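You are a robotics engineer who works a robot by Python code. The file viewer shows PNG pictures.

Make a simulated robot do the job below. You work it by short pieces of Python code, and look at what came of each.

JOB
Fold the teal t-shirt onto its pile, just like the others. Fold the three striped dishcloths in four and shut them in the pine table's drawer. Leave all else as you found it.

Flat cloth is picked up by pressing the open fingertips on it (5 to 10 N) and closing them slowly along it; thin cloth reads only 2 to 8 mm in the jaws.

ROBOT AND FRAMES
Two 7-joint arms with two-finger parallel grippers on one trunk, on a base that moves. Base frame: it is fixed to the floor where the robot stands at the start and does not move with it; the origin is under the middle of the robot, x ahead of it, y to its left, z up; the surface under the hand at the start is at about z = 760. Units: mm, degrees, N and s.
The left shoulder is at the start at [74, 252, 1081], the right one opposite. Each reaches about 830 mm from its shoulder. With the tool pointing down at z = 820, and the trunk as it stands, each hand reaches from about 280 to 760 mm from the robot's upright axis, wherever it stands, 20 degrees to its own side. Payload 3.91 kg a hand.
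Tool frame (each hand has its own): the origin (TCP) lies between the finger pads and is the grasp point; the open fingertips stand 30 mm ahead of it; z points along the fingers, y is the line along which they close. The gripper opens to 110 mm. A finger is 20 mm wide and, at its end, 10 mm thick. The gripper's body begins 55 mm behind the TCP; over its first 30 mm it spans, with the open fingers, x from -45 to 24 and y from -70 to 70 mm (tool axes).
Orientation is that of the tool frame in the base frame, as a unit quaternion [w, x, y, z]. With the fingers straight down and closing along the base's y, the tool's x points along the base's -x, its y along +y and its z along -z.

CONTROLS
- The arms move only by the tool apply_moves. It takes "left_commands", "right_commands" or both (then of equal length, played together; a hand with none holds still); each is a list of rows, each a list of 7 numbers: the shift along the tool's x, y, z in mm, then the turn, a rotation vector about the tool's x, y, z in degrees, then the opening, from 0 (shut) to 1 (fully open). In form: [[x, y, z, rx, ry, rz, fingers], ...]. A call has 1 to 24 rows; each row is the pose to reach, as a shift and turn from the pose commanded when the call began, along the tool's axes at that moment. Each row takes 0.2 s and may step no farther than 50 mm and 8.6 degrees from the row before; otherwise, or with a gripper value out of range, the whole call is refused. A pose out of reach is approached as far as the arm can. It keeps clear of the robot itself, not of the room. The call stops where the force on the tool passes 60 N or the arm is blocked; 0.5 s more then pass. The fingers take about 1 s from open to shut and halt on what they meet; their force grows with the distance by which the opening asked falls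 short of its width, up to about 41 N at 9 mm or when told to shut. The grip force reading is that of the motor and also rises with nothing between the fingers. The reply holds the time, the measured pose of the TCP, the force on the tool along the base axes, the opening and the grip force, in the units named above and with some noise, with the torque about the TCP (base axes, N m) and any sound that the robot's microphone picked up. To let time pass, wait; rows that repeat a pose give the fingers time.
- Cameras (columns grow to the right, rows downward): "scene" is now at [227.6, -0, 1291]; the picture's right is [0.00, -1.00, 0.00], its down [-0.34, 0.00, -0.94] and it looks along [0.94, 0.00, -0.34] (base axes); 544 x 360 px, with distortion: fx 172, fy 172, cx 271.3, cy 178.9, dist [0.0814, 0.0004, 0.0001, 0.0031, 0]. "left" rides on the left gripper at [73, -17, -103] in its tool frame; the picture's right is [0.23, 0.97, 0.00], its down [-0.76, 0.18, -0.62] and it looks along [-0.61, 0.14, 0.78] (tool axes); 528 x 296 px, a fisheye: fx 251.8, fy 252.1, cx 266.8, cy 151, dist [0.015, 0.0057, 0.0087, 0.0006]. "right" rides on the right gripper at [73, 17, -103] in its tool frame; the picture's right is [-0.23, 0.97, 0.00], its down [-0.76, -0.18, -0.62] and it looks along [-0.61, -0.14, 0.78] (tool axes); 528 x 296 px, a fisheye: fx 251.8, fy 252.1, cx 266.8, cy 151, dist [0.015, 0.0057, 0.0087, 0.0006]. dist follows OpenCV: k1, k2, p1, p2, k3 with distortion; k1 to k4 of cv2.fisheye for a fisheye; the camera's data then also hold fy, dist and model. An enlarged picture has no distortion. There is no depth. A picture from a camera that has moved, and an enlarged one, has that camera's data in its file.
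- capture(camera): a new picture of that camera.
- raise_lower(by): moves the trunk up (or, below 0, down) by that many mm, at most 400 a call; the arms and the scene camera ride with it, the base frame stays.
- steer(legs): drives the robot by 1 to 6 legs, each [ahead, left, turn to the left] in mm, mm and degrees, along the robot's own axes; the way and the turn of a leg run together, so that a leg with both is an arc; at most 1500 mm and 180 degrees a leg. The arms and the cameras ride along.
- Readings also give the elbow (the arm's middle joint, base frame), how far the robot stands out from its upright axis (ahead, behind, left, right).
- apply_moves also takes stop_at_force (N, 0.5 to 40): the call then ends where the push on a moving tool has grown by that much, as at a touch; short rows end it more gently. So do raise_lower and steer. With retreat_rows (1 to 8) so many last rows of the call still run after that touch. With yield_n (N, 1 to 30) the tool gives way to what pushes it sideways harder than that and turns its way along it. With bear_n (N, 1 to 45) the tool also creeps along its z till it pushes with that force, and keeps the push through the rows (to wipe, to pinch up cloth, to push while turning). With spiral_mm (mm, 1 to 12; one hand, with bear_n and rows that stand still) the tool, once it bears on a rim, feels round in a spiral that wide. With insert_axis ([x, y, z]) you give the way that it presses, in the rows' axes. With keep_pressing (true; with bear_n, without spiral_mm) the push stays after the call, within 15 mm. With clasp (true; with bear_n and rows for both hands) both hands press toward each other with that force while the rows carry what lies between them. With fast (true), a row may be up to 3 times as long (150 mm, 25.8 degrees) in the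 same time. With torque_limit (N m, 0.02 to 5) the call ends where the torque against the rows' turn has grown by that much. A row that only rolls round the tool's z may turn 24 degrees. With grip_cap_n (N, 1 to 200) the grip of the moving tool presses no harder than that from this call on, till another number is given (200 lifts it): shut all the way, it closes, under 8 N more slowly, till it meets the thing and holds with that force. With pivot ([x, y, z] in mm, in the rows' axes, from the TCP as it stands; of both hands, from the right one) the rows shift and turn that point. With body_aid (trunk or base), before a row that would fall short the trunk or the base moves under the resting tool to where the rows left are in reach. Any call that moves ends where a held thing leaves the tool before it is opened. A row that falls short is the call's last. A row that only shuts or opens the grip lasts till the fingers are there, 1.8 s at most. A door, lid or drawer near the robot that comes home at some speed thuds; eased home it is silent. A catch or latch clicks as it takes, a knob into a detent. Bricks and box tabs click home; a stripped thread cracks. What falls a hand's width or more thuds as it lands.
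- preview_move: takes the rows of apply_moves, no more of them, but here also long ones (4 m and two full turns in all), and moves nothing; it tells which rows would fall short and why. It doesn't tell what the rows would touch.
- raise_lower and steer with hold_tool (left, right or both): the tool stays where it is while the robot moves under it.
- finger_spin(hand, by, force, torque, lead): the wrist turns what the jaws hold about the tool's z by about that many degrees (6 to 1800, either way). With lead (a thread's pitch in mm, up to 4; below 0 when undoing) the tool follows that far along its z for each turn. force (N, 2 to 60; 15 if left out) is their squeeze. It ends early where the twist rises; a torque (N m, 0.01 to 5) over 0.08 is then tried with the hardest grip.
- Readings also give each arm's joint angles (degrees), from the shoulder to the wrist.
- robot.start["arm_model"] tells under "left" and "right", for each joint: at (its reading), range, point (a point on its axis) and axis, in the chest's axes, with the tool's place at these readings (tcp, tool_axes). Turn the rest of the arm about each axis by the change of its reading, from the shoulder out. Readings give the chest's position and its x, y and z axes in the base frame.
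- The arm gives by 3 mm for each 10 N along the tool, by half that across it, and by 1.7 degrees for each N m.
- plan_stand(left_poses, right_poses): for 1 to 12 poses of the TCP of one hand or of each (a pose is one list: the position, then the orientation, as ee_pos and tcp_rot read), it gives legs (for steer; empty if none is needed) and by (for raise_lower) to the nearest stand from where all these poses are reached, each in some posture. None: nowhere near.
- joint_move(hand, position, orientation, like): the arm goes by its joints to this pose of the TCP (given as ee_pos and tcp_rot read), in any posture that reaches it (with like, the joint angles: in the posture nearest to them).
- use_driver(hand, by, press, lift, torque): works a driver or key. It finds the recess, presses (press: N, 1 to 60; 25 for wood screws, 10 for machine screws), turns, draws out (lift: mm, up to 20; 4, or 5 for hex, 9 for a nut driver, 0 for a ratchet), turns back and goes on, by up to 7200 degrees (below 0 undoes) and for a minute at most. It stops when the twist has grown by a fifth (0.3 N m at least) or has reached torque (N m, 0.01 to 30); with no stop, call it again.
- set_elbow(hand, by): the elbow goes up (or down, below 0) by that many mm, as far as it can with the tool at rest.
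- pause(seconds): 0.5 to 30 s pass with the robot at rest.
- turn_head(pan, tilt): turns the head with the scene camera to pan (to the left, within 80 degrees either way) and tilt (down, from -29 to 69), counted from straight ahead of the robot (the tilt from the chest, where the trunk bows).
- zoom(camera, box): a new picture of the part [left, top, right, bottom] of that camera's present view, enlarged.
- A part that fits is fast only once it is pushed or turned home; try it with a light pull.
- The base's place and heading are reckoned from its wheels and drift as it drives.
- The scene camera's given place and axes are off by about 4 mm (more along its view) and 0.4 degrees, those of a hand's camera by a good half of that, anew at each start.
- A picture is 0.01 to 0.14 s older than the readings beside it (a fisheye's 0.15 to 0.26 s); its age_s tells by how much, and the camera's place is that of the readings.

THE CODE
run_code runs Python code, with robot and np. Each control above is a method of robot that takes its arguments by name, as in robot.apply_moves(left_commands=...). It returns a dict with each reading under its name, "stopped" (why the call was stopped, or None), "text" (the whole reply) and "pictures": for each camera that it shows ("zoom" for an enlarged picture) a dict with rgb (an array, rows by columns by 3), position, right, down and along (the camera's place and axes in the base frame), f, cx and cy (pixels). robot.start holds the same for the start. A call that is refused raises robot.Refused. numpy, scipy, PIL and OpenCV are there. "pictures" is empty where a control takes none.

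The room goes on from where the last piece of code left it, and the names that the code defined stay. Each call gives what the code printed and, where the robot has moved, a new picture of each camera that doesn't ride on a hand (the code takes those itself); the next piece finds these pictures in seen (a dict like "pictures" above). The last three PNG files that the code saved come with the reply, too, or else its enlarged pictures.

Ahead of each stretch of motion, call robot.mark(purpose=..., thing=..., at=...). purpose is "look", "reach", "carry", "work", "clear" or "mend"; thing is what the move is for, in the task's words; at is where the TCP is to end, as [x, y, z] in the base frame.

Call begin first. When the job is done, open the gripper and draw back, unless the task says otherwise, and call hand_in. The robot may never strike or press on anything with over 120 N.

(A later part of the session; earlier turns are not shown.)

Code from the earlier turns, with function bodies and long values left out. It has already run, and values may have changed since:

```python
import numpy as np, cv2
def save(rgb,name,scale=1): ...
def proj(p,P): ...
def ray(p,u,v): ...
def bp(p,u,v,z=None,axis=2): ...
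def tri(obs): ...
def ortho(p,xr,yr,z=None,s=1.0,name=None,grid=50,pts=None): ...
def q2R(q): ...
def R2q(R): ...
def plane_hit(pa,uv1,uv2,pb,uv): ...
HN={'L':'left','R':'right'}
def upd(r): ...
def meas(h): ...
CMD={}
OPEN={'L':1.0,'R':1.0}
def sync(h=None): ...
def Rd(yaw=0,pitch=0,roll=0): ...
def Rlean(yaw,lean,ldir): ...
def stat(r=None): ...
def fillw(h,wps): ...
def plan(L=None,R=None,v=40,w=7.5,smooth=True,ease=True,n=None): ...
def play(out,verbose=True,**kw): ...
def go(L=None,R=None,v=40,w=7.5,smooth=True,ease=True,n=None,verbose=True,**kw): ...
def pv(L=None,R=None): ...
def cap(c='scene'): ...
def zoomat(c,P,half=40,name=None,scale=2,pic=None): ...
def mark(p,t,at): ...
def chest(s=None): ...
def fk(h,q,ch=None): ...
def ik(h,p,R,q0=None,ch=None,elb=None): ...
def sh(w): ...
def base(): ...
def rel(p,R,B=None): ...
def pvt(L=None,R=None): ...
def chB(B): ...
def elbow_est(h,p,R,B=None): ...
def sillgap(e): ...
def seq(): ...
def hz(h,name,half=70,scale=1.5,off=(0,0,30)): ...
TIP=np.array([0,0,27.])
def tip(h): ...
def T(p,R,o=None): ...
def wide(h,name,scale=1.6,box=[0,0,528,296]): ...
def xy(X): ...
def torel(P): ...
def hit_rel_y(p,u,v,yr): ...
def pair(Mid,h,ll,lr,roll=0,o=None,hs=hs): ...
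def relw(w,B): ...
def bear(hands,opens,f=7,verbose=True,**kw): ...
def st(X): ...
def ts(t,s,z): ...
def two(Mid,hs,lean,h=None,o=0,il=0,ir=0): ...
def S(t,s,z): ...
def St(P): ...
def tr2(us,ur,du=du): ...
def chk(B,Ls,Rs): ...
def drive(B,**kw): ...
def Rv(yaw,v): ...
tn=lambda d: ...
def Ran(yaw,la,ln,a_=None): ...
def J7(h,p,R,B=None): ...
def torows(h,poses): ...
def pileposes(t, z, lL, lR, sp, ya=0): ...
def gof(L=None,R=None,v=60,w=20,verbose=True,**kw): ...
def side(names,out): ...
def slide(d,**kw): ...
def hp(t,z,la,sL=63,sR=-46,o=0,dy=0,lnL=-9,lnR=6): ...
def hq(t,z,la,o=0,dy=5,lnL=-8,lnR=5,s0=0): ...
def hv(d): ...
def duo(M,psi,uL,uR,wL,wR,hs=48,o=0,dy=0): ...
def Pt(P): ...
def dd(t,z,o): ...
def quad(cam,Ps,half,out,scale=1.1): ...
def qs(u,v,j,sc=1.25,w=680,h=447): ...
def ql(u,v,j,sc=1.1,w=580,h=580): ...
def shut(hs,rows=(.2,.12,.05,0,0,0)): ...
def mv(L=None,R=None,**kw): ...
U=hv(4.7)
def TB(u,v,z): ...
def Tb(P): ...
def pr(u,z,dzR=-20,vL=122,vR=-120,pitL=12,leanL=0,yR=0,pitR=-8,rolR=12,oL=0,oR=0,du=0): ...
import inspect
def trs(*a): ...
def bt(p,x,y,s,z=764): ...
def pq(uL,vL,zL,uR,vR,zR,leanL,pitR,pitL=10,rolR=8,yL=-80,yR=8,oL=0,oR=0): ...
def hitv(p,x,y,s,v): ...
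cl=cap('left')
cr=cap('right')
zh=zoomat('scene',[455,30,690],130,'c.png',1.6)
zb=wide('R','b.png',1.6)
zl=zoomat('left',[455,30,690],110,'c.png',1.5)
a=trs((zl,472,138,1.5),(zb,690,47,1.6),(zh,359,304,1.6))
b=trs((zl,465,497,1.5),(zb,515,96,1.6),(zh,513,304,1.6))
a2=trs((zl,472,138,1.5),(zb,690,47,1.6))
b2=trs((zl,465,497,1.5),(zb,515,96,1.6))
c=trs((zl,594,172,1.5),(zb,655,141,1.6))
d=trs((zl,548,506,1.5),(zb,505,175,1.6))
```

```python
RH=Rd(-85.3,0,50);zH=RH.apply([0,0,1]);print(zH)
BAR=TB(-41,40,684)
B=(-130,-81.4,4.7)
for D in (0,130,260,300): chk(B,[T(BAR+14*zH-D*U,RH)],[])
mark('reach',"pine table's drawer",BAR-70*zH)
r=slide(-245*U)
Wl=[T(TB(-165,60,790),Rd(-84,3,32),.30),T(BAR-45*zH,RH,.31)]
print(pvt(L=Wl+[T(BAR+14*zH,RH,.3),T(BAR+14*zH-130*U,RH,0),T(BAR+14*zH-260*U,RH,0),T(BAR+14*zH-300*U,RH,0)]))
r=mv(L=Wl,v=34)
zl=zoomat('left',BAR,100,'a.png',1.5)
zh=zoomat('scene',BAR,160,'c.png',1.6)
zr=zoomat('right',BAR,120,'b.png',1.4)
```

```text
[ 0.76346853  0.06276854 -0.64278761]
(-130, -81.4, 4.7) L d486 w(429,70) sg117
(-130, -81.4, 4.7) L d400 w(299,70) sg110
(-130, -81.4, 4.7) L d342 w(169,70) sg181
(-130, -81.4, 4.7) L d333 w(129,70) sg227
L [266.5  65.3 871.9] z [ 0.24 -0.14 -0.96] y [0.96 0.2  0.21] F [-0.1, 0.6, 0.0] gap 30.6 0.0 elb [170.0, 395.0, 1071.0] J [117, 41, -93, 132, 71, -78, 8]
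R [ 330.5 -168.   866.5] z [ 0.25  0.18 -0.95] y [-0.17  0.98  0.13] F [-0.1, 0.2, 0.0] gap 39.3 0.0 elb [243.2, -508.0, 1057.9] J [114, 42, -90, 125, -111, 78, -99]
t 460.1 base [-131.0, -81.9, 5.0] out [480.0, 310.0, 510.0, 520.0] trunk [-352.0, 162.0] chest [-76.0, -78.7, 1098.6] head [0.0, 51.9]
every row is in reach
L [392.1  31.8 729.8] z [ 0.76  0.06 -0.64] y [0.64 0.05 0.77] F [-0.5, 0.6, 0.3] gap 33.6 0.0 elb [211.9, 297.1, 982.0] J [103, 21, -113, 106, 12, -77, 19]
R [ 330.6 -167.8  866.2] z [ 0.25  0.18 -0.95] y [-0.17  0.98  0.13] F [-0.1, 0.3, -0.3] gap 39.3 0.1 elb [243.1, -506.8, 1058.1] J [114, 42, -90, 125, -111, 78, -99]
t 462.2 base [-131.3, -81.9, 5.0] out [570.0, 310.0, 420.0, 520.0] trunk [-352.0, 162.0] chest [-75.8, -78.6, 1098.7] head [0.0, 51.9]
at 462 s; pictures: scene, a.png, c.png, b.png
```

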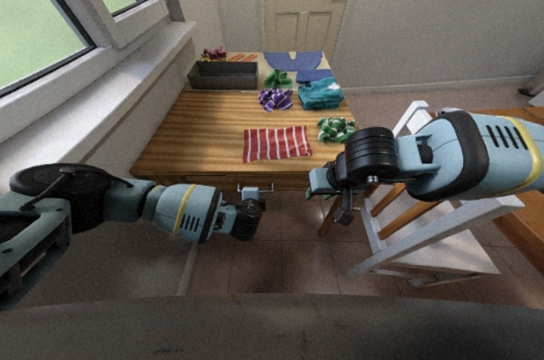

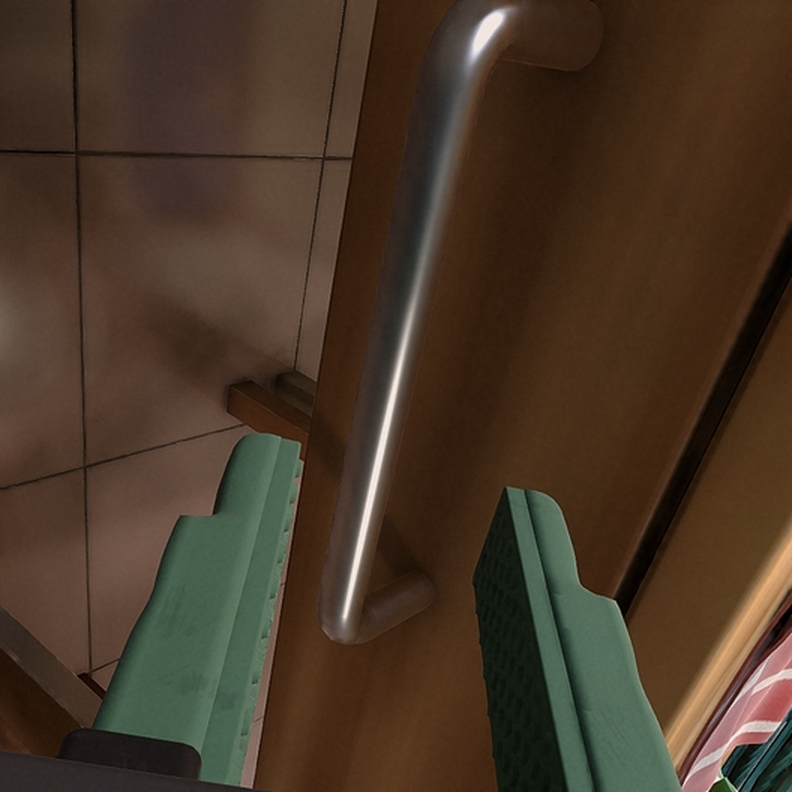

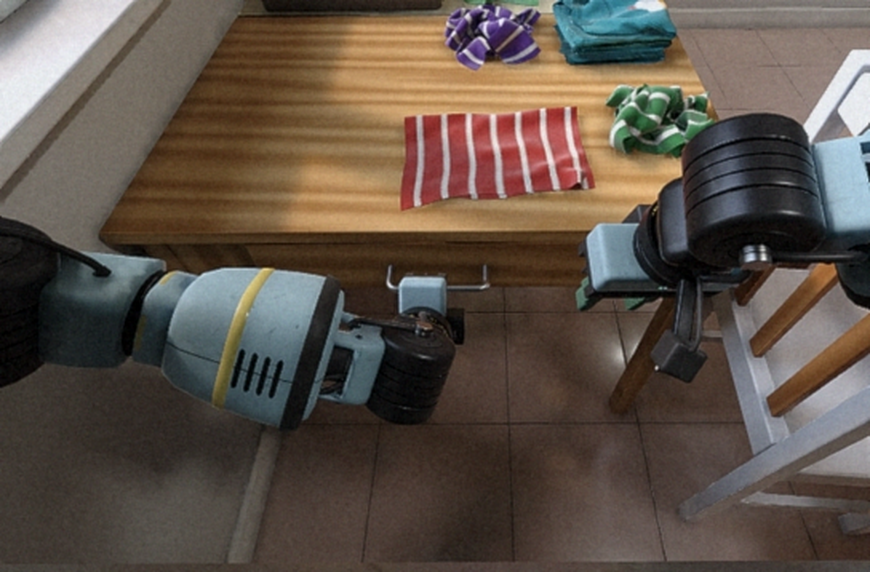

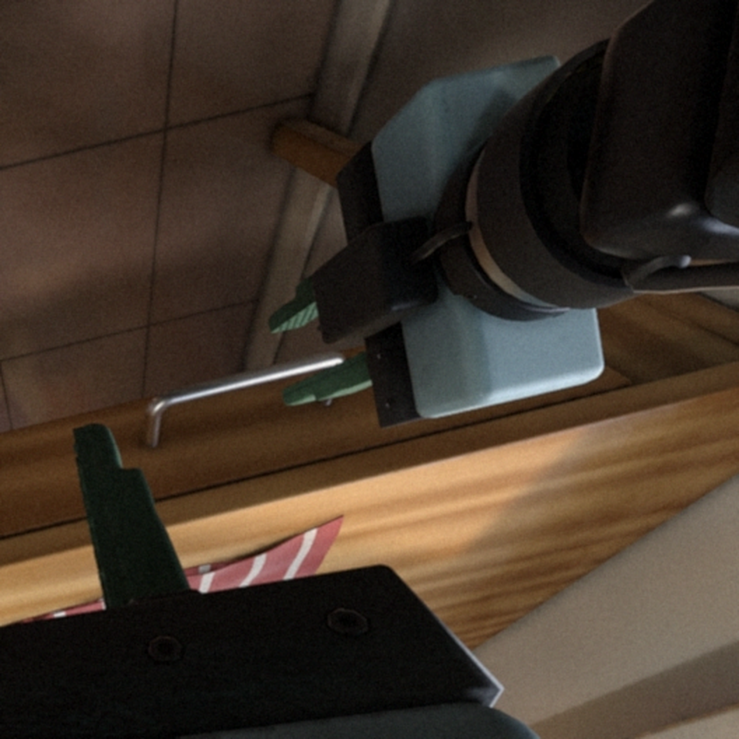

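```python
b=trs((zl,342,630,1.5),(zr,152,406,1.4));print(Tb(b[0]),b[1])
b2=trs((zl,342,630,1.5),(zh,487,287,1.6));print(Tb(b2[0]),b2[1])
a2=trs((zl,476,22,1.5),(zh,388,288,1.6));print(Tb(a2[0]),a2[1])
d=trs((zl,424,588,1.5),(zr,152,446,1.4));print(Tb(d[0]),d[1])
for x,y in [(476,22),(342,630)]:
    print(hitv(zl,x,y,1.5,104 if y<100 else -33).round(1))
p,R=meas('L')
for v in (100,70,40,0,-30): print(v,(np.array(proj(zl,TB(-41,v,684)))*1.5).round())
```

```text
[-34.  -31.1 676.9] [1.6, 1.6]
[-26.  -38.6 672. ] [1.2, 1.2]
[-25.  107.8 667.9] [2.9, 2.9]
[  1.8 -28.8 679.7] [0.4, 0.4]
[270.5 104.  460.7]
[-30.4 -33.  676.3]
100 [472.  99.]
70 [430. 273.]
40 [396. 412.]
0 [360. 560.]
-30 [338. 650.]
at 462 s; pictures: none, as the robot has not moved
```

```python
BAR=TB(-35,40,677)
mark('reach',"pine table's drawer",T(BAR+13*zH,RH)[0])
r=mv(L=[T(BAR+13*zH,RH,.30)],v=14,stop_at_force=8)
zl=zoomat('left',BAR,70,'a.png',1.3)
print(r['stopped'])
```

```text
L [442.9  36.4 685.6] z [ 0.76  0.06 -0.64] y [0.64 0.05 0.77] F [0.2, 1.2, 0.2] gap 33.6 0.1 elb [212.0, 276.1, 964.1] J [100, 18, -113, 90, 11, -66, 18]
R [ 330.6 -167.9  866.2] z [ 0.25  0.18 -0.95] y [-0.17  0.98  0.13] F [-0.1, 0.1, -0.4] gap 39.3 0.2 elb [243.1, -506.8, 1058.1] J [114, 42, -90, 125, -111, 78, -99]
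t 465.3 base [-131.3, -81.9, 5.0] out [620.0, 300.0, 400.0, 520.0] trunk [-352.0, 162.0] chest [-75.8, -78.6, 1099.1] head [0.0, 51.9]
None
at 465 s; pictures: scene, a.png
```

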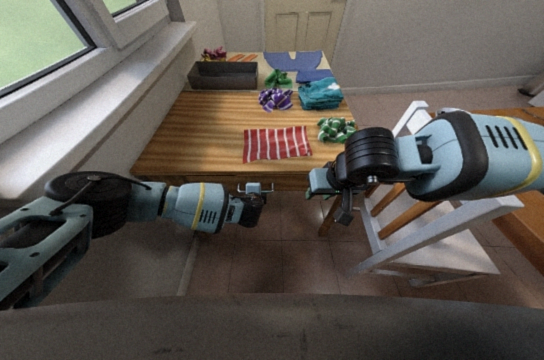

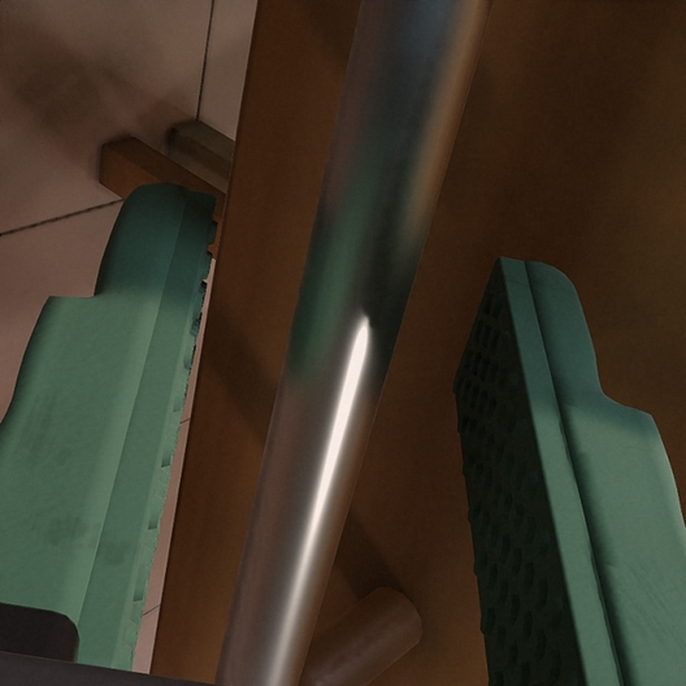

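```python
mark('work',"pine table's drawer",T(BAR+13*zH-190*U,RH)[0])
shut('L',rows=(.2,.1,0,0))
r=go(L=[T(BAR+13*zH-190*U,RH,0)],v=22,yield_n=6)
print(r['stopped'],r['text'][-400:])
zh=zoomat('scene',TB(-100,30,680),260,'c.png',1.7)
zr=wide('R','b.png',1.5)
```

```text
L [258.1  20.4 684.1] z [ 0.77  0.07 -0.64] y [0.64 0.06 0.77] F [11.1, -2.0, -3.3] gap 11.7 40.2 elb [172.9, 292.9, 905.9] J [88, 21, -117, 118, -3, -95, 25]
R [ 331.3 -167.9  865.8] z [ 0.25  0.18 -0.95] y [-0.17  0.98  0.13] F [0.1, 0.2, -0.2] gap 39.3 0.0 elb [243.0, -507.9, 1058.0] J [114, 42, -90, 125, -111, 78, -99]
t 469.6 base [-131.3, -81.9, 5.0] out [480.0, 300.0, 420.0, 520.0] trunk [-352.0, 162.0] chest [-75.1, -78.9, 1099.3] head [0.0, 51.9]
None t_elbow: [243.0, -507.9, 1058.0]
left joints allow a turn about the tool's z of: [230.0, -220.0]
trunk travel left (down, up): [-352.0, 162.0]
robot x, y, heading: [-131.3, -81.9, 5.0]
stands out: [480.0, 300.0, 420.0, 520.0]
chest position: [-75.1, -78.9, 1099.3]
chest axes: [[0.8577, 0.073, -0.5089], [-0.0847, 0.9964, 0.0002], [0.5071, 0.0429, 0.8608]]
head pan, tilt: [0.0, 51.9]
stops so far: 1
at 470 s; pictures: scene, c.png, b.png
```

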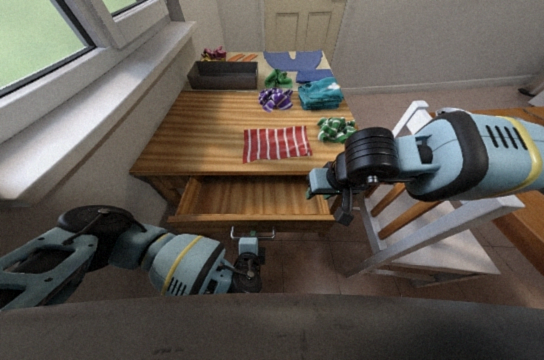

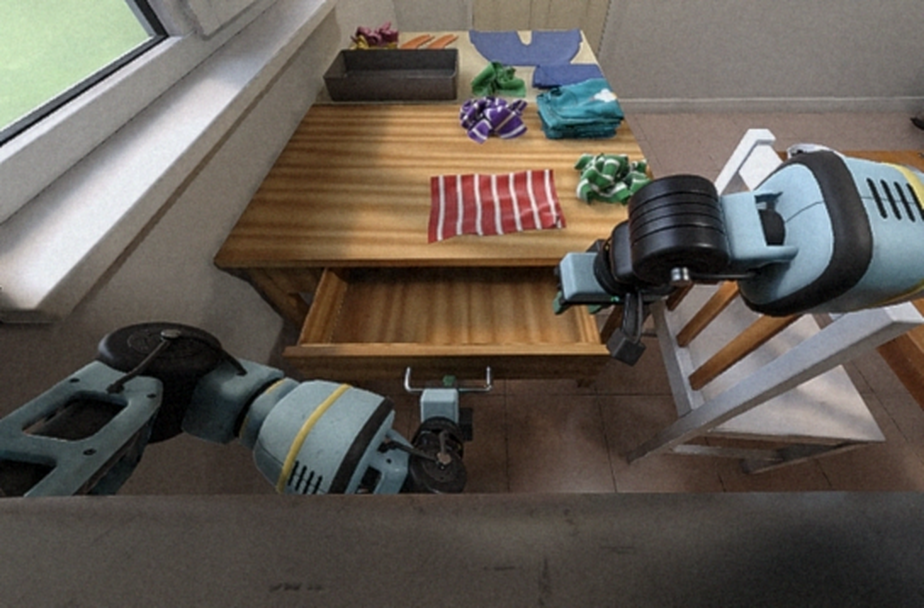

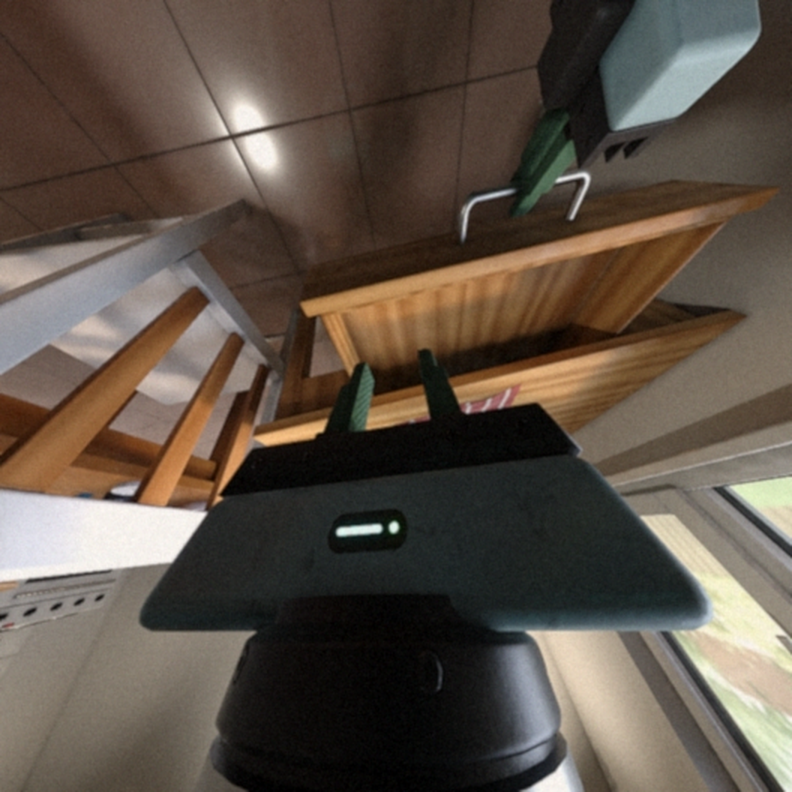

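```python
for nm,(x1,y1),(x2,y2) in [('frontTL',(283,355),(778,188)),('frontTR',(610,354),(300,302)),('innerL',(302,343),(726,221))]:
    t=trs((zh,x1,y1,1.7),(zr,x2,y2,1.5));print(nm,Tb(t[0]),t[1])
print('backL',[bt(zr,572,325,1.5,z).tolist() for z in (620,630,640)])
sync();p0=CMD['L'][0].copy();R0=CMD['L'][1]
mark('work',"pine table's drawer",p0-80*U)
r=go(L=[(p0-80*U,R0,0)],v=14,yield_n=6,stop_at_force=14)
print(r['stopped'],Tb(tip('L')))
zh=zoomat('scene',TB(-120,30,680),260,'c.png',1.7)
zr=wide('R','b.png',1.5)
```

```text
frontTL [-187.1  292.1  738.3] [3.4, 3.4]
frontTR [-219.6 -199.3  821.7] [0.8, 0.8]
innerL [-163.9  271.2  734.4] [3.2, 3.2]
backL [[54.0, 320.0, 620.0], [44.0, 306.0, 630.0], [34.0, 291.0, 640.0]]
L [178.7  13.3 683.4] z [ 0.77  0.07 -0.63] y [0.63 0.06 0.77] F [10.7, -2.2, -4.8] gap 11.7 40.5 elb [149.0, 278.0, 869.0] J [80, 19, -121, 124, -10, -108, 27]
R [ 331.3 -167.9  865.8] z [ 0.25  0.18 -0.95] y [-0.17  0.98  0.13] F [-0.1, 0.1, 0.0] gap 39.3 0.1 elb [243.0, -507.9, 1058.0] J [114, 42, -90, 125, -111, 78, -99]
t 473.2 base [-131.3, -81.9, 5.0] out [480.0, 300.0, 410.0, 520.0] trunk [-352.0, 162.0] chest [-75.1, -78.9, 1099.2] head [0.0, 51.9]
None [-289.3   39.   666.3]
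at 473 s; pictures: scene, c.png, b.png
```

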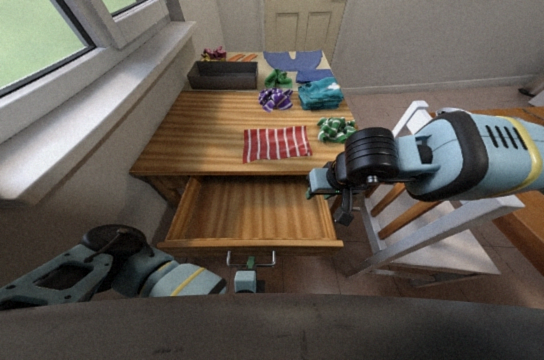

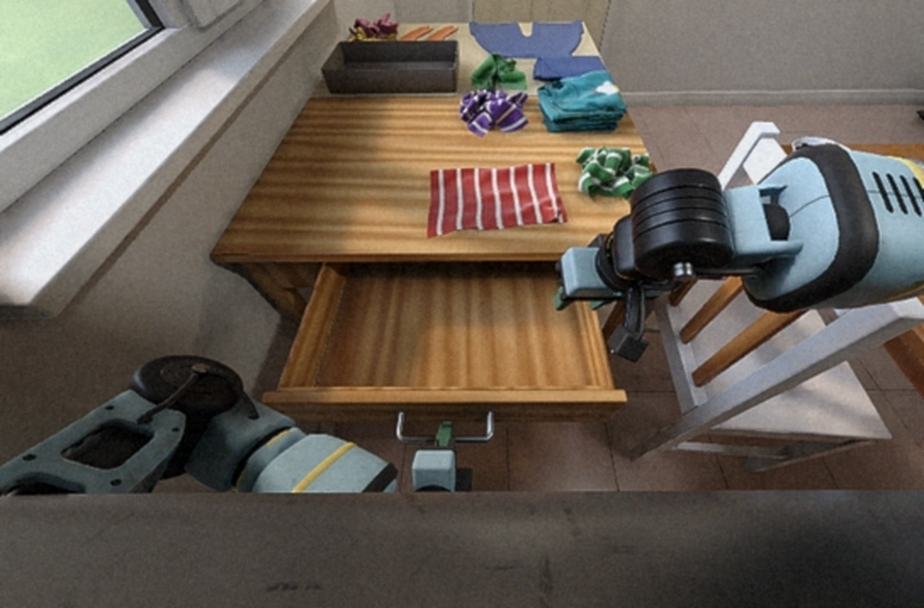

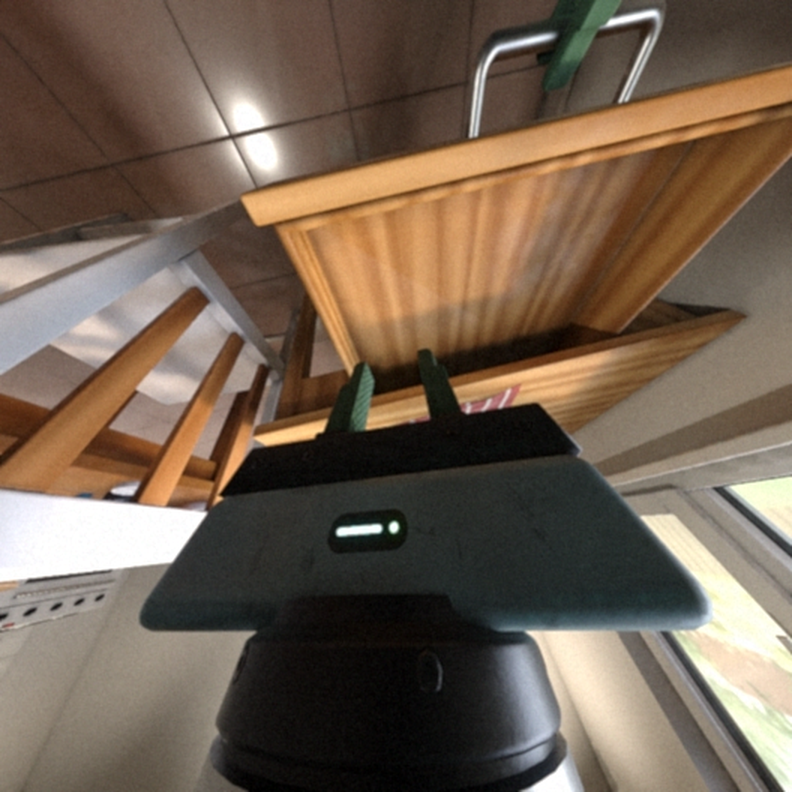

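```python
za=zoomat('scene',TB(-130,30,680),230,'a.png',2.0)
zb=zoomat('right',TB(-200,-130,690),130,'b.png',1.5)
zc=zoomat('right',TB(-200,200,690),150,'c.png',1.5)
print([ (j['range']) for j in robot.start['arm_model']['right']['joints']] if 'joints' in robot.start['arm_model']['right'] else robot.start['arm_model']['right'].keys())
```

```text
dict_keys(['at', 'range', 'point', 'axis', 'slides', 'tcp', 'tool_axes'])
at 473 s; pictures: a.png, b.png, c.png
```

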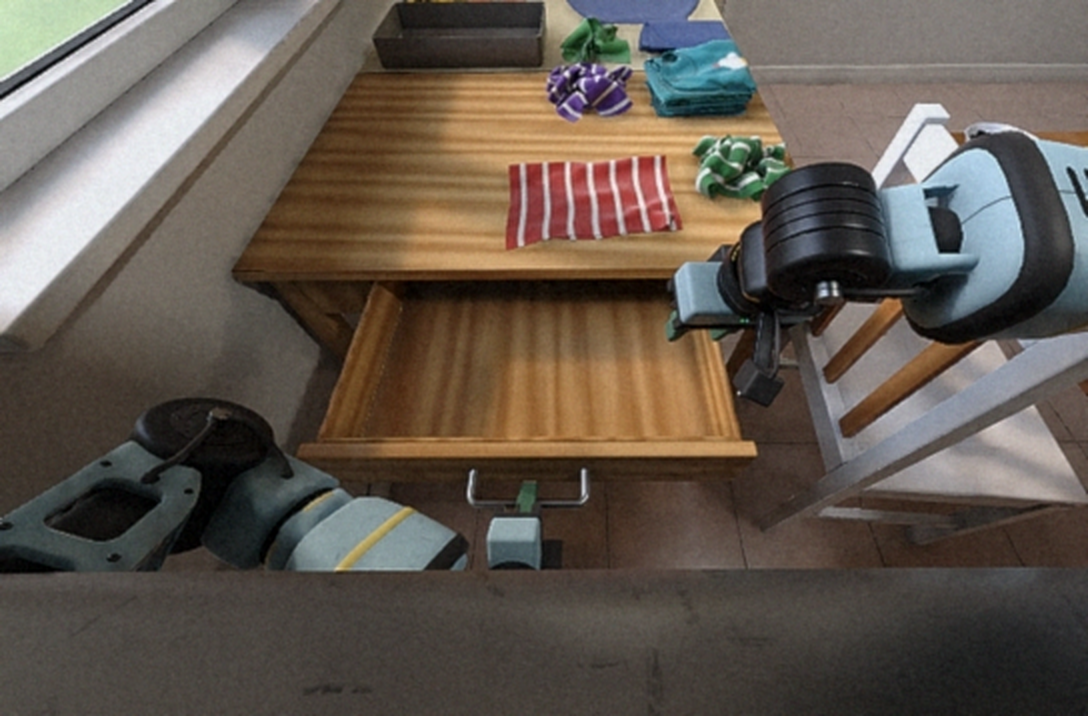

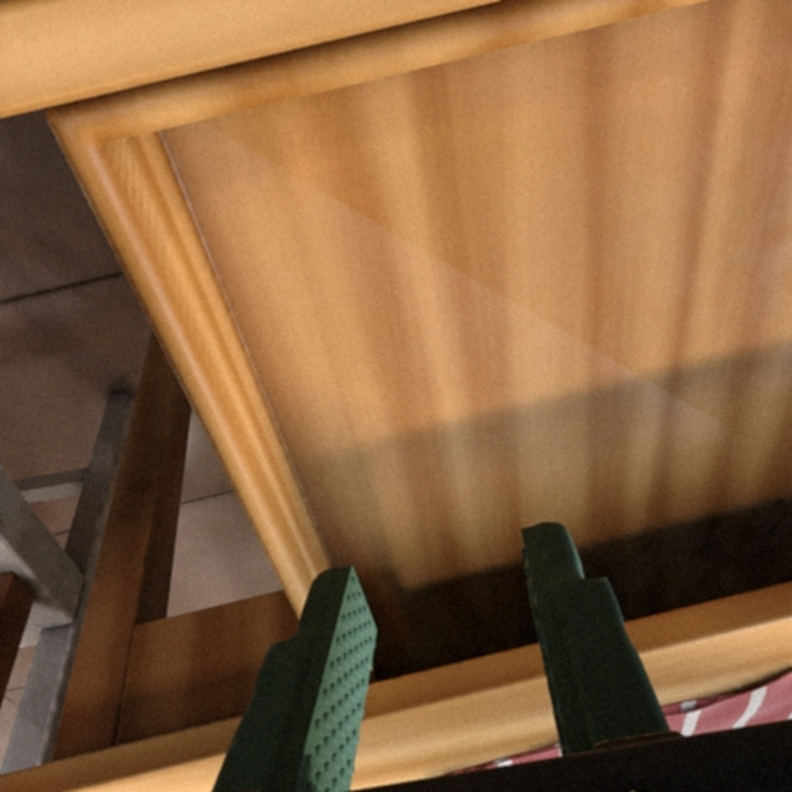

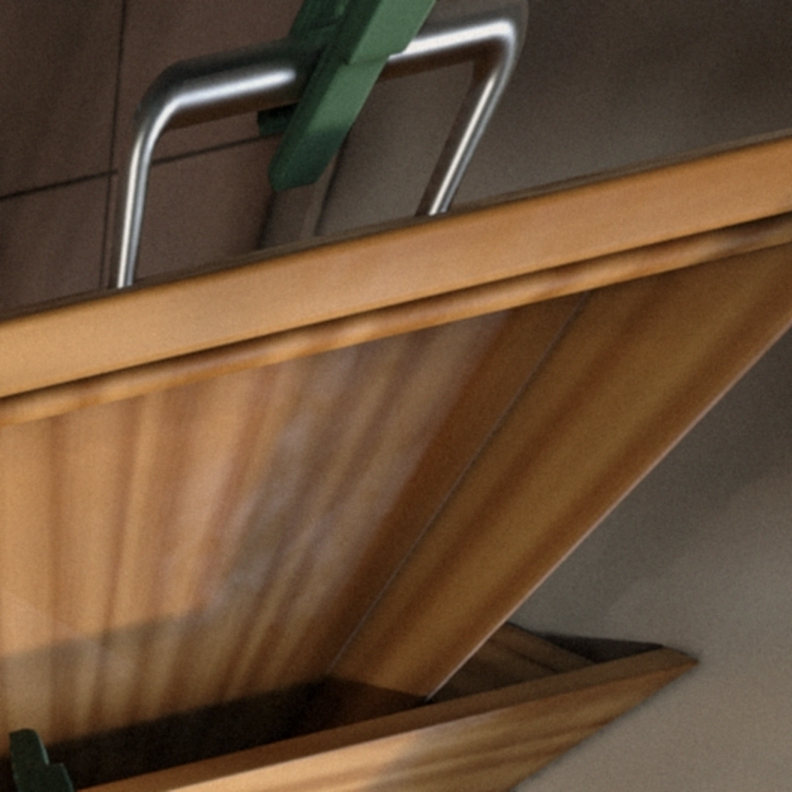

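```python
print(robot.start['arm_model']['right']['range'],robot.start['arm_model']['left']['range'])
for z in (620,635,650):
    print(z,'L',bt(za,360,437,2,z),bt(za,400,310,2,z),bt(zc,588,292,1.5,z),bt(zc,330,675,1.5,z),'R',bt(za,708,436,2,z),bt(zb,160,133,1.5,z),bt(zb,328,565,1.5,z))
for z in (720,730,740):
    print(z,'front',bt(za,299,455,2,z),bt(za,755,455,2,z),bt(za,530,443,2,z),bt(za,530,436,2,z),'rc',bt(zb,48,110,1.5,z),bt(zb,100,142,1.5,z),bt(zc,0,425,1.5,z),bt(zc,0,397,1.5,z),bt(zc,0,320,1.5,z))
psi=8.5
PN=TB(86,-50,768);PF=TB(231,-44,765)
for B in [(80,-64,4.7),(90,-30,4.7),(80,-30,8)]:
    chk(B,[T(PN,Rd(psi,11,0))],[T(PF,Rd(psi,2,0))])
```

```text
[[-66.0, 170.0], [-23.0, 147.0], [-147.0, 147.0], [2.0, 144.0], [-164.0, 164.0], [-115.0, 115.0], [-172.0, 172.0]] [[-66.0, 170.0], [-23.0, 147.0], [-147.0, 147.0], [2.0, 144.0], [-164.0, 164.0], [-115.0, 115.0], [-172.0, 172.0]]
620 L [-198.  285.  620.] [ 27. 285. 620.] [-222.  300.  620.] [ 45. 311. 620.] R [-195. -219.  620.] [-218. -214.  620.] [  11. -215.  620.]
635 L [-203.  278.  635.] [ 16. 277. 635.] [-225.  279.  635.] [ 31. 290. 635.] R [-201. -214.  635.] [-220. -212.  635.] [  -2. -212.  635.]
650 L [-209.  270.  650.] [  6. 270. 650.] [-227.  258.  650.] [ 16. 268. 650.] R [-206. -210.  650.] [-223. -209.  650.] [ -15. -210.  650.]
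720 front [-255.  301.  720.] [-253. -241.  720.] [-240.   27.  720.] [-231.   28.  720.] rc [-243. -222.  720.] [-235. -213.  720.] [-236. -101.  720.] [-244. -100.  720.] [-263. -100.  720.]
730 front [-258.  295.  730.] [-256. -237.  730.] [-243.   26.  730.] [-235.   27.  730.] rc [-244. -219.  730.] [-237. -210.  730.] [-238. -103.  730.] [-246. -103.  730.] [-264. -102.  730.]
740 front [-261.  288.  740.] [-260. -233.  740.] [-247.   25.  740.] [-238.   26.  740.] rc [-245. -216.  740.] [-238. -208.  740.] [-240. -106.  740.] [-247. -106.  740.] [-264. -105.  740.]
(80, -64, 4.7) L d484 w(460,-23) sg198 | R d623 w(638,-14)
(90, -30, 4.7) L d494 w(447,-56) sg196 | R d600 w(626,-47)
(80, -30, 8) L d516 w(453,-83) sg200 | R d594 w(632,-85)
at 473 s; pictures: none, as the robot has not moved
```

```python
sync();t0=tip('L');R0=CMD['L'][1];z0=R0.apply([0,0,1])
B1=(85,-35,5.0);b,hb=base();disp=np.array([B1[0]-b[0],B1[1]-b[1],0])
mark('clear',"pine table's drawer",t0-40*z0)
play({'L':[T(t0,R0,.2),T(t0-3*z0,R0,.3)]},verbose=False)
HN_=PN+[0,0,80]-disp;HF_=PF+[0,0,80]-disp
Wl=[T(t0-32*z0+[0,0,3],R0,.3),T(TB(-322,38,745),Rd(-80,0,38),.33),T(TB(-285,20,810),Rd(-58,4,20),.36),T(TB(-205,-30,846),Rd(-22,8,6),.36),T(HN_,Rd(psi,11,0),.36)]
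Wr=[T(TB(-150,-150,842),Rd(8,15,8),.36),T(TB(-90,-145,846),Rd(8,11,6),.36),T(TB(-30,-125,846),Rd(8,7,3),.36),T(TB(8,-92,846),Rd(8.5,3,1),.36),T(HF_,Rd(psi,2,0),.36)]
mark('reach','red striped dishcloth',T(PN,Rd(psi,11,0))[0])
r=mv(L=Wl,R=Wr,v=40)
zl=wide('L','a.png',1.5);zr=wide('R','b.png',1.5)
```

```text
off L 5.4 0.2
NOT RUN: left: row 3, 4, 5 (row 3: the arm would meet the robot's body; short by 46.0 mm and 15.0 degrees
Traceback (most recent call last):
  File "code205", line 10, in <module>
    r=mv(L=Wl,R=Wr,v=40)
  File "code165", line 3, in mv
    if 'every' not in t: print('NOT RUN:',t);raise RuntimeError('preview')
                                             ^^^^^^^^^^^^^^^^^^^^^^^^^^^^^
RuntimeError: preview
at 475 s; pictures: scene
```

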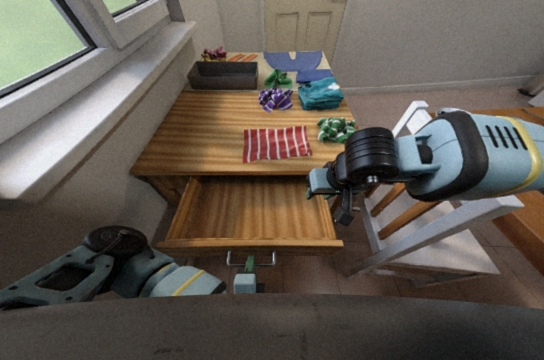

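```python
stat();sync();t0=tip('L');print(Tb(t0))
Wl=[T(t0-30*z0+[0,0,3],R0,.3),T(TB(-312,38,742),Rd(-84,0,48),.33),T(TB(-262,30,786),Rd(-76,2,42),.36),T(TB(-190,-15,822),Rd(-42,9,22),.36),T(HN_,Rd(psi,11,0),.36)]
r=mv(L=Wl,R=Wr,v=40)
zl=wide('L','a.png',1.5);zr=wide('R','b.png',1.5)
```

```text
L [171.1  13.  686.4] z [ 0.77  0.07 -0.63] y [0.63 0.06 0.77] F [0.0, 1.2, 0.6] gap 32.7 0.0 elb [146.9, 277.0, 867.0] J [79, 18, -121, 125, -11, -109, 26]
R [ 330.5 -167.9  866.4] z [ 0.25  0.18 -0.95] y [-0.17  0.98  0.13] F [-0.1, 0.1, -0.1] gap 39.3 0.0 elb [243.0, -507.9, 1058.0] J [114, 42, -90, 125, -111, 78, -99]
t 475.1 base [-131.4, -81.9, 5.0] out [480.0, 310.0, 400.0, 520.0] trunk [-353.0, 161.0] chest [-76.0, -78.8, 1099.0] head [0.0, 51.9]
[-296.9   39.4  669.3]
NOT RUN: left: row 4, 5 (row 4: the arm would meet the robot's body; short by 61.0 mm and 23.0 degrees
Traceback (most recent call last):
  File "code206", line 4, in <module>
    r=mv(L=Wl,R=Wr,v=40)
  File "code165", line 3, in mv
    if 'every' not in t: print('NOT RUN:',t);raise RuntimeError('preview')
                                             ^^^^^^^^^^^^^^^^^^^^^^^^^^^^^
RuntimeError: preview
at 475 s; pictures: scene
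```

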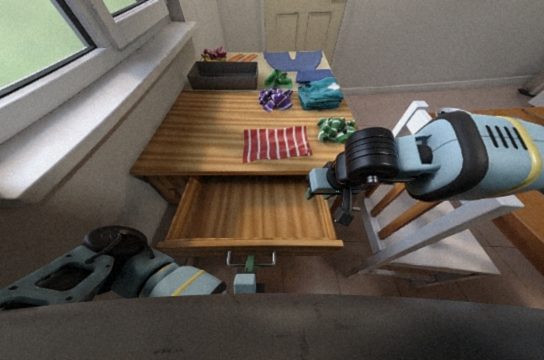

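```python
print(robot.preview_move.__doc__)
print('L only',pvt(L=Wl))
print('R only',pvt(R=Wr))
W2=Wl[:3]+[T(TB(-190,40,822),Rd(-42,9,22),.36),T(TB(-133,40,848),Rd(psi,11,0),.36)]
print('L stays left',pvt(L=W2,R=Wr))
W3=Wl[:3]+[T(TB(-160,40,800),Rd(-70,5,30),.36),T(TB(-100,40,830),Rd(-35,9,10),.36),T(TB(-100,20,848),Rd(psi,11,0),.36)]
print('L further',pvt(L=W3))
```

```text
None
L only left: row 4, 5 (row 4: the arm would meet the robot's body; short by 61.0 mm and 23.0 degrees
R only every row is in reach
L stays left left: row 4, 5 (row 4: the arm would meet the robot's body; short by 50.0 mm and 21.0 degrees
L further left: row 5, 6 (row 5: the arm would meet the robot's body; short by 62.0 mm and 32.0 degrees
at 475 s; pictures: scene
```

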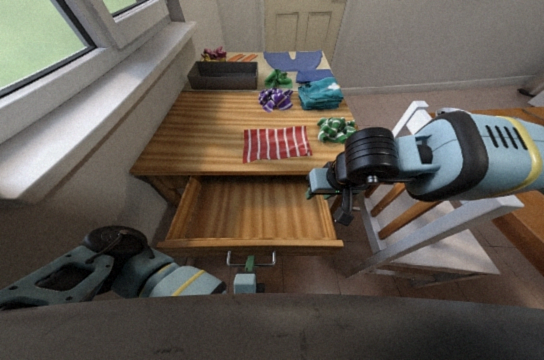

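```python
def pvfull(L=None,R=None):
    args={}
    for h,W in (('L',L),('R',R)):
        if W is None: continue
        p0,R0_=CMD[h][0],CMD[h][1]
        args[HN[h]+'_commands']=[list(map(float,R0_.inv().apply(w[0]-p0)))+list(map(float,(R0_.inv()*w[1]).as_rotvec(degrees=True)))+[float(w[2] if w[2] is not None else OPEN[h])] for w in W]
    return robot.preview_move(**args)['text']
print(pvfull(L=Wl)[:900])
for nm,W in {'noturn':Wl[:2]+[T(TB(-262,38,786),Rd(-85,2,42),.36),T(TB(-180,20,822),Rd(-85,9,20),.36),T(TB(-133,0,848),Rd(-85,9,0),.36)],
 'turnlate':Wl[:2]+[T(TB(-262,38,786),Rd(-85,2,42),.36),T(TB(-180,20,822),Rd(-85,15,20),.36),T(TB(-133,-20,848),Rd(-70,20,0),.36),T(TB(-133,-50,848),Rd(-30,18,-10),.36),T(HN_,Rd(psi,11,0),.36)],
 'pitch':Wl[:2]+[T(TB(-262,20,786),Rd(-80,15,42),.36),T(TB(-190,-40,815),Rd(-60,28,18),.36),T(TB(-145,-70,840),Rd(-25,24,-8),.36),T(HN_,Rd(psi,11,0),.36)]}.items():
    print(nm,pvt(L=W,R=[Wr[-1]]*len(W)))
```

```text
left hand would fall short: row 4, 5 (row 4: the arm would meet the robot's body; short by 61.0 mm and 23.0 degrees; another posture of the arm reaches the last pose; with body_aid the robot looks for a place from which the rows are in reach)
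noturn every row is in reach
turnlate every row is in reach
pitch every row is in reach
at 475 s; pictures: scene
```

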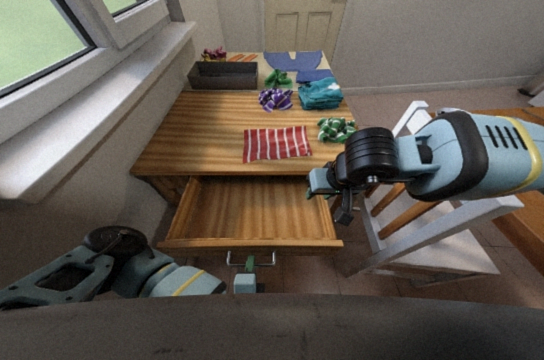

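```python
Wl=Wl[:2]+[T(TB(-262,20,786),Rd(-80,15,42),.36),T(TB(-190,-40,815),Rd(-60,28,18),.36),T(TB(-145,-70,840),Rd(-25,24,-8),.36),T(HN_,Rd(psi,11,0),.36)]
Wr=[T(TB(-155,-150,842),Rd(8,15,8),.36),T(TB(-110,-150,846),Rd(8,12,6),.36),T(TB(-55,-140,846),Rd(8,8,4),.36),T(TB(-5,-115,846),Rd(8,4,2),.36),T(TB(12,-88,846),Rd(8.5,2,1),.36),T(HF_,Rd(psi,2,0),.36)]
mark('reach','red striped dishcloth',T(PN,Rd(psi,11,0))[0])
r=mv(L=Wl,R=Wr,v=40)
zl=wide('L','a.png',1.5);zr=wide('R','b.png',1.5)
```

```text
L [359.8 -89.  875.5] z [ 0.19  0.03 -0.98] y [-0.15  0.99  0.  ] F [0.1, 0.5, 0.0] gap 39.6 0.1 elb [215.9, 164.1, 935.1] J [90, -1, -60, 92, 44, -115, 76]
R [508.4 -72.6 872.4] z [ 0.04  0.   -1.  ] y [-0.14  0.99 -0.  ] F [0.0, -0.1, -0.1] gap 39.3 0.0 elb [295.1, -301.9, 1072.1] J [117, 5, -89, 54, -93, 87, -134]
t 479.6 base [-131.3, -81.9, 5.0] out [690.0, 300.0, 320.0, 320.0] trunk [-353.0, 161.0] chest [-76.0, -78.8, 1099.3] head [0.0, 51.9]
at 480 s; pictures: scene, a.png, b.png
```

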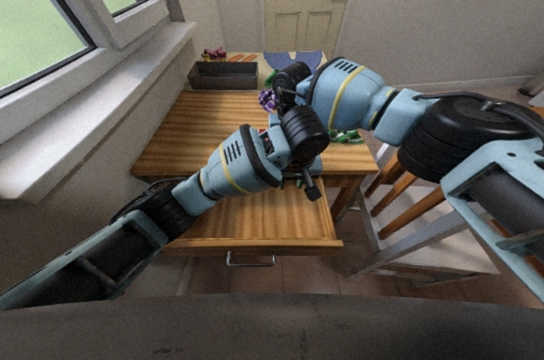

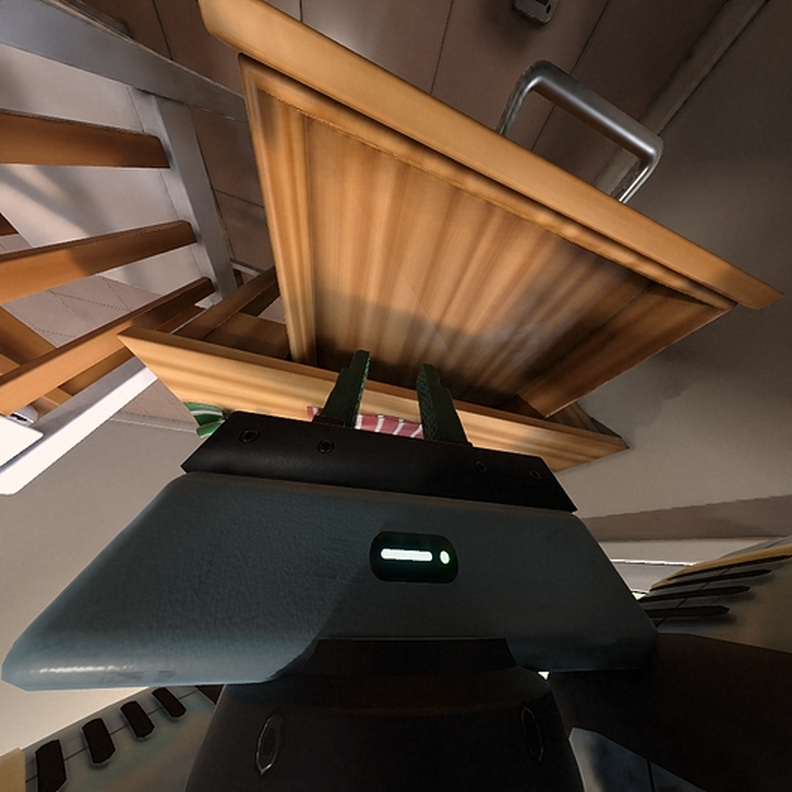

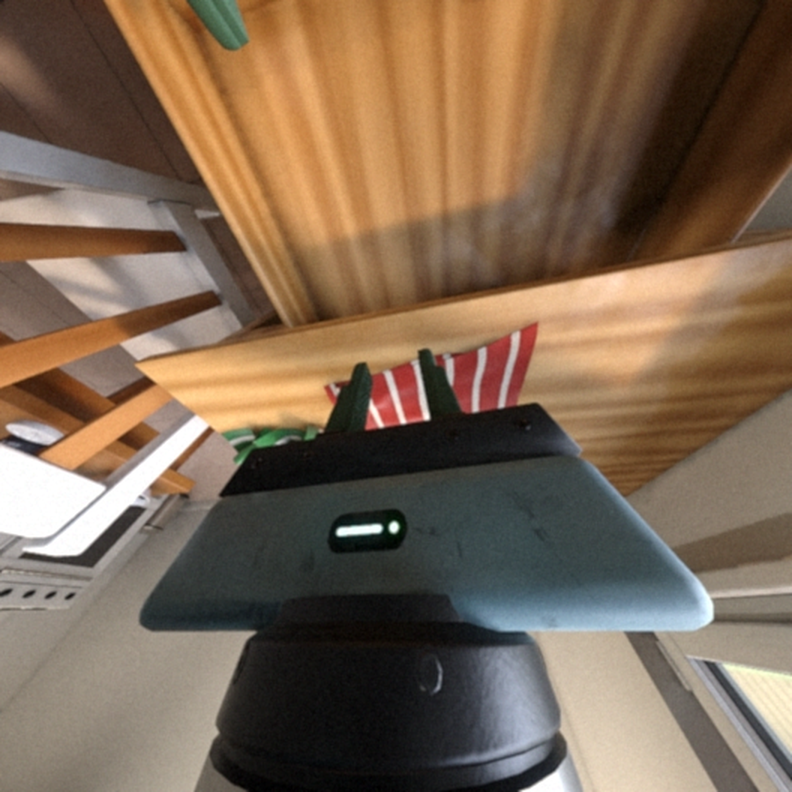

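```python
mark('reach','red striped dishcloth',T(PN+[0,0,80],Rd(psi,11,0))[0])
r=drive((82,-35,5.0))
print(r['stopped'],Tb(tip('L')),Tb(tip('R')))
zl=zoomat('left',TB(110,-50,765),170,'a.png',1.6);zr=zoomat('right',TB(200,-50,765),170,'b.png',1.6)
zs=zoomat('scene',TB(60,-20,760),260,'c.png',1.6)
```

```text
L [575.4 -42.6 875.3] z [ 0.19  0.03 -0.98] y [-0.15  0.99  0.  ] F [-0.1, 0.2, 0.1] gap 39.6 0.0 elb [431.2, 211.0, 935.0] J [90, -1, -60, 92, 44, -115, 75]
R [723.7 -25.  871.4] z [ 0.03  0.   -1.  ] y [-0.15  0.99 -0.  ] F [-0.2, 0.4, 0.3] gap 39.3 0.0 elb [511.0, -254.9, 1072.1] J [117, 5, -89, 54, -93, 87, -134]
t 481.6 base [86.5, -38.9, 4.8] out [690.0, 300.0, 320.0, 320.0] trunk [-353.0, 161.0] chest [139.8, -32.2, 1099.4] head [0.0, 51.9]
None [ 85.7 -49.  848.8] [230.8 -43.9 844.4]
at 482 s; pictures: scene, a.png, b.png, c.png
```

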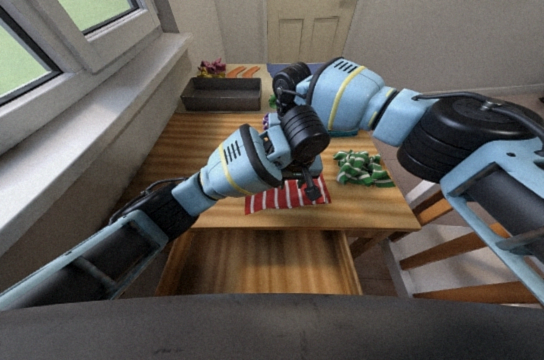

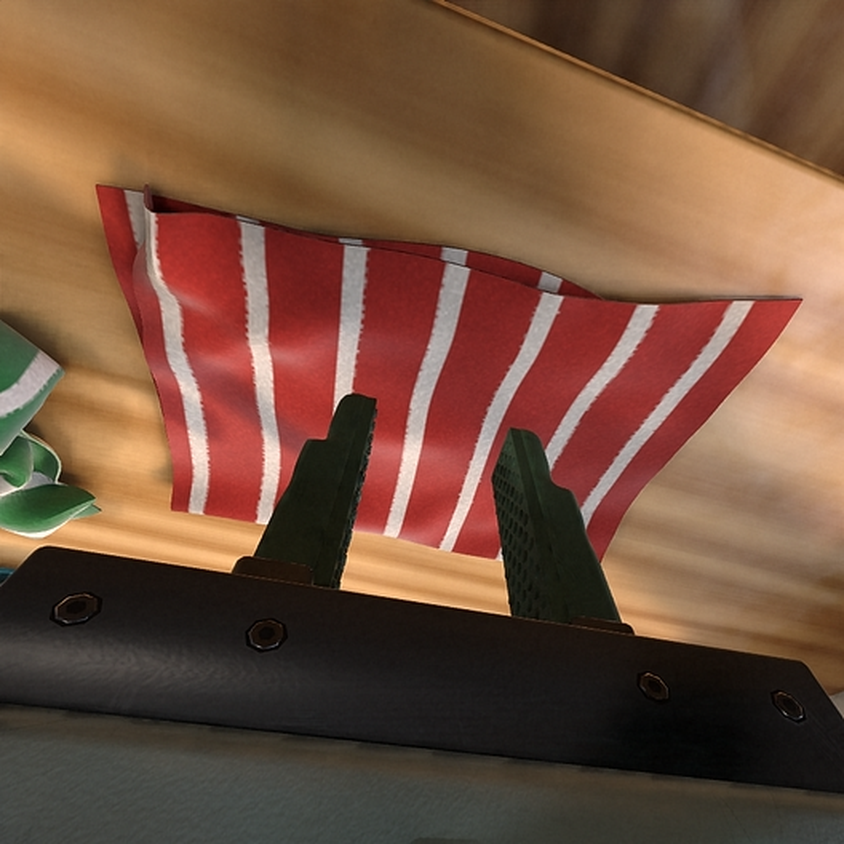

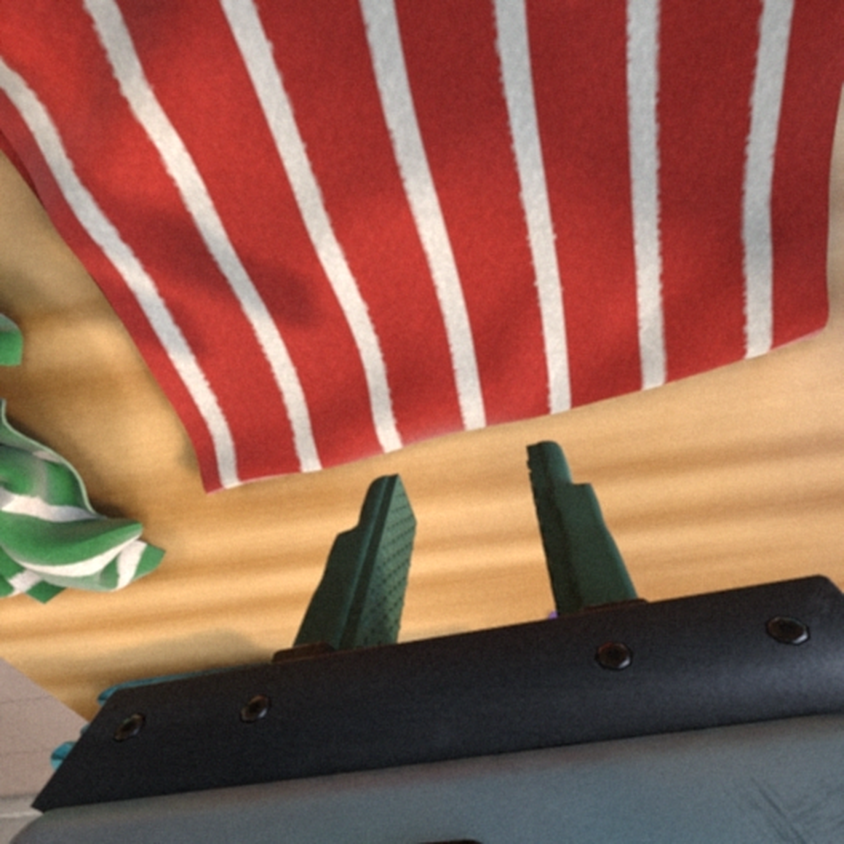

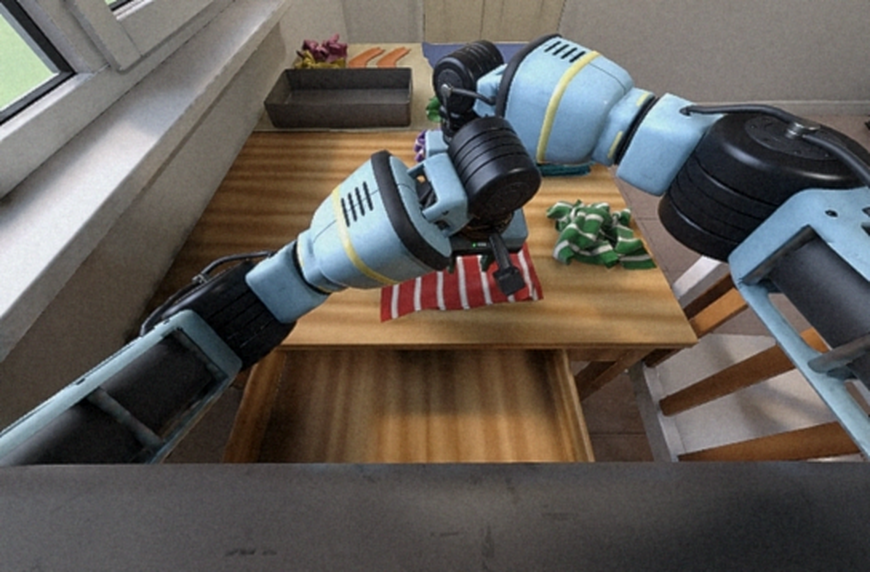

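```python
print('L near',bt(zl,97,184,1.6,765),bt(zl,802,299,1.6,766),'stripe',bt(zl,457,265,1.6,768),bt(zl,455,248,1.6,765),bt(zl,437,340,1.6,768),'far',bt(zl,171,510,1.6,768),bt(zl,392,536,1.6,768))
print('R far',bt(zr,205,492,1.6,767),bt(zr,827,325,1.6,767),'stripe',bt(zr,475,429,1.6,768),bt(zr,450,290,1.6,768),bt(zr,378,5,1.6,768))
```

```text
L near [  80. -188.  765.] [ 34.  88. 766.] stripe [ 65. -52. 768.] [ 60. -55. 765.] [ 98. -50. 768.] far [ 274. -186.  768.] [250. -38. 768.]
R far [ 258. -189.  767.] [226. 105. 767.] stripe [247. -45. 768.] [188. -45. 768.] [114. -52. 768.]
at 482 s; pictures: none, as the robot has not moved
```

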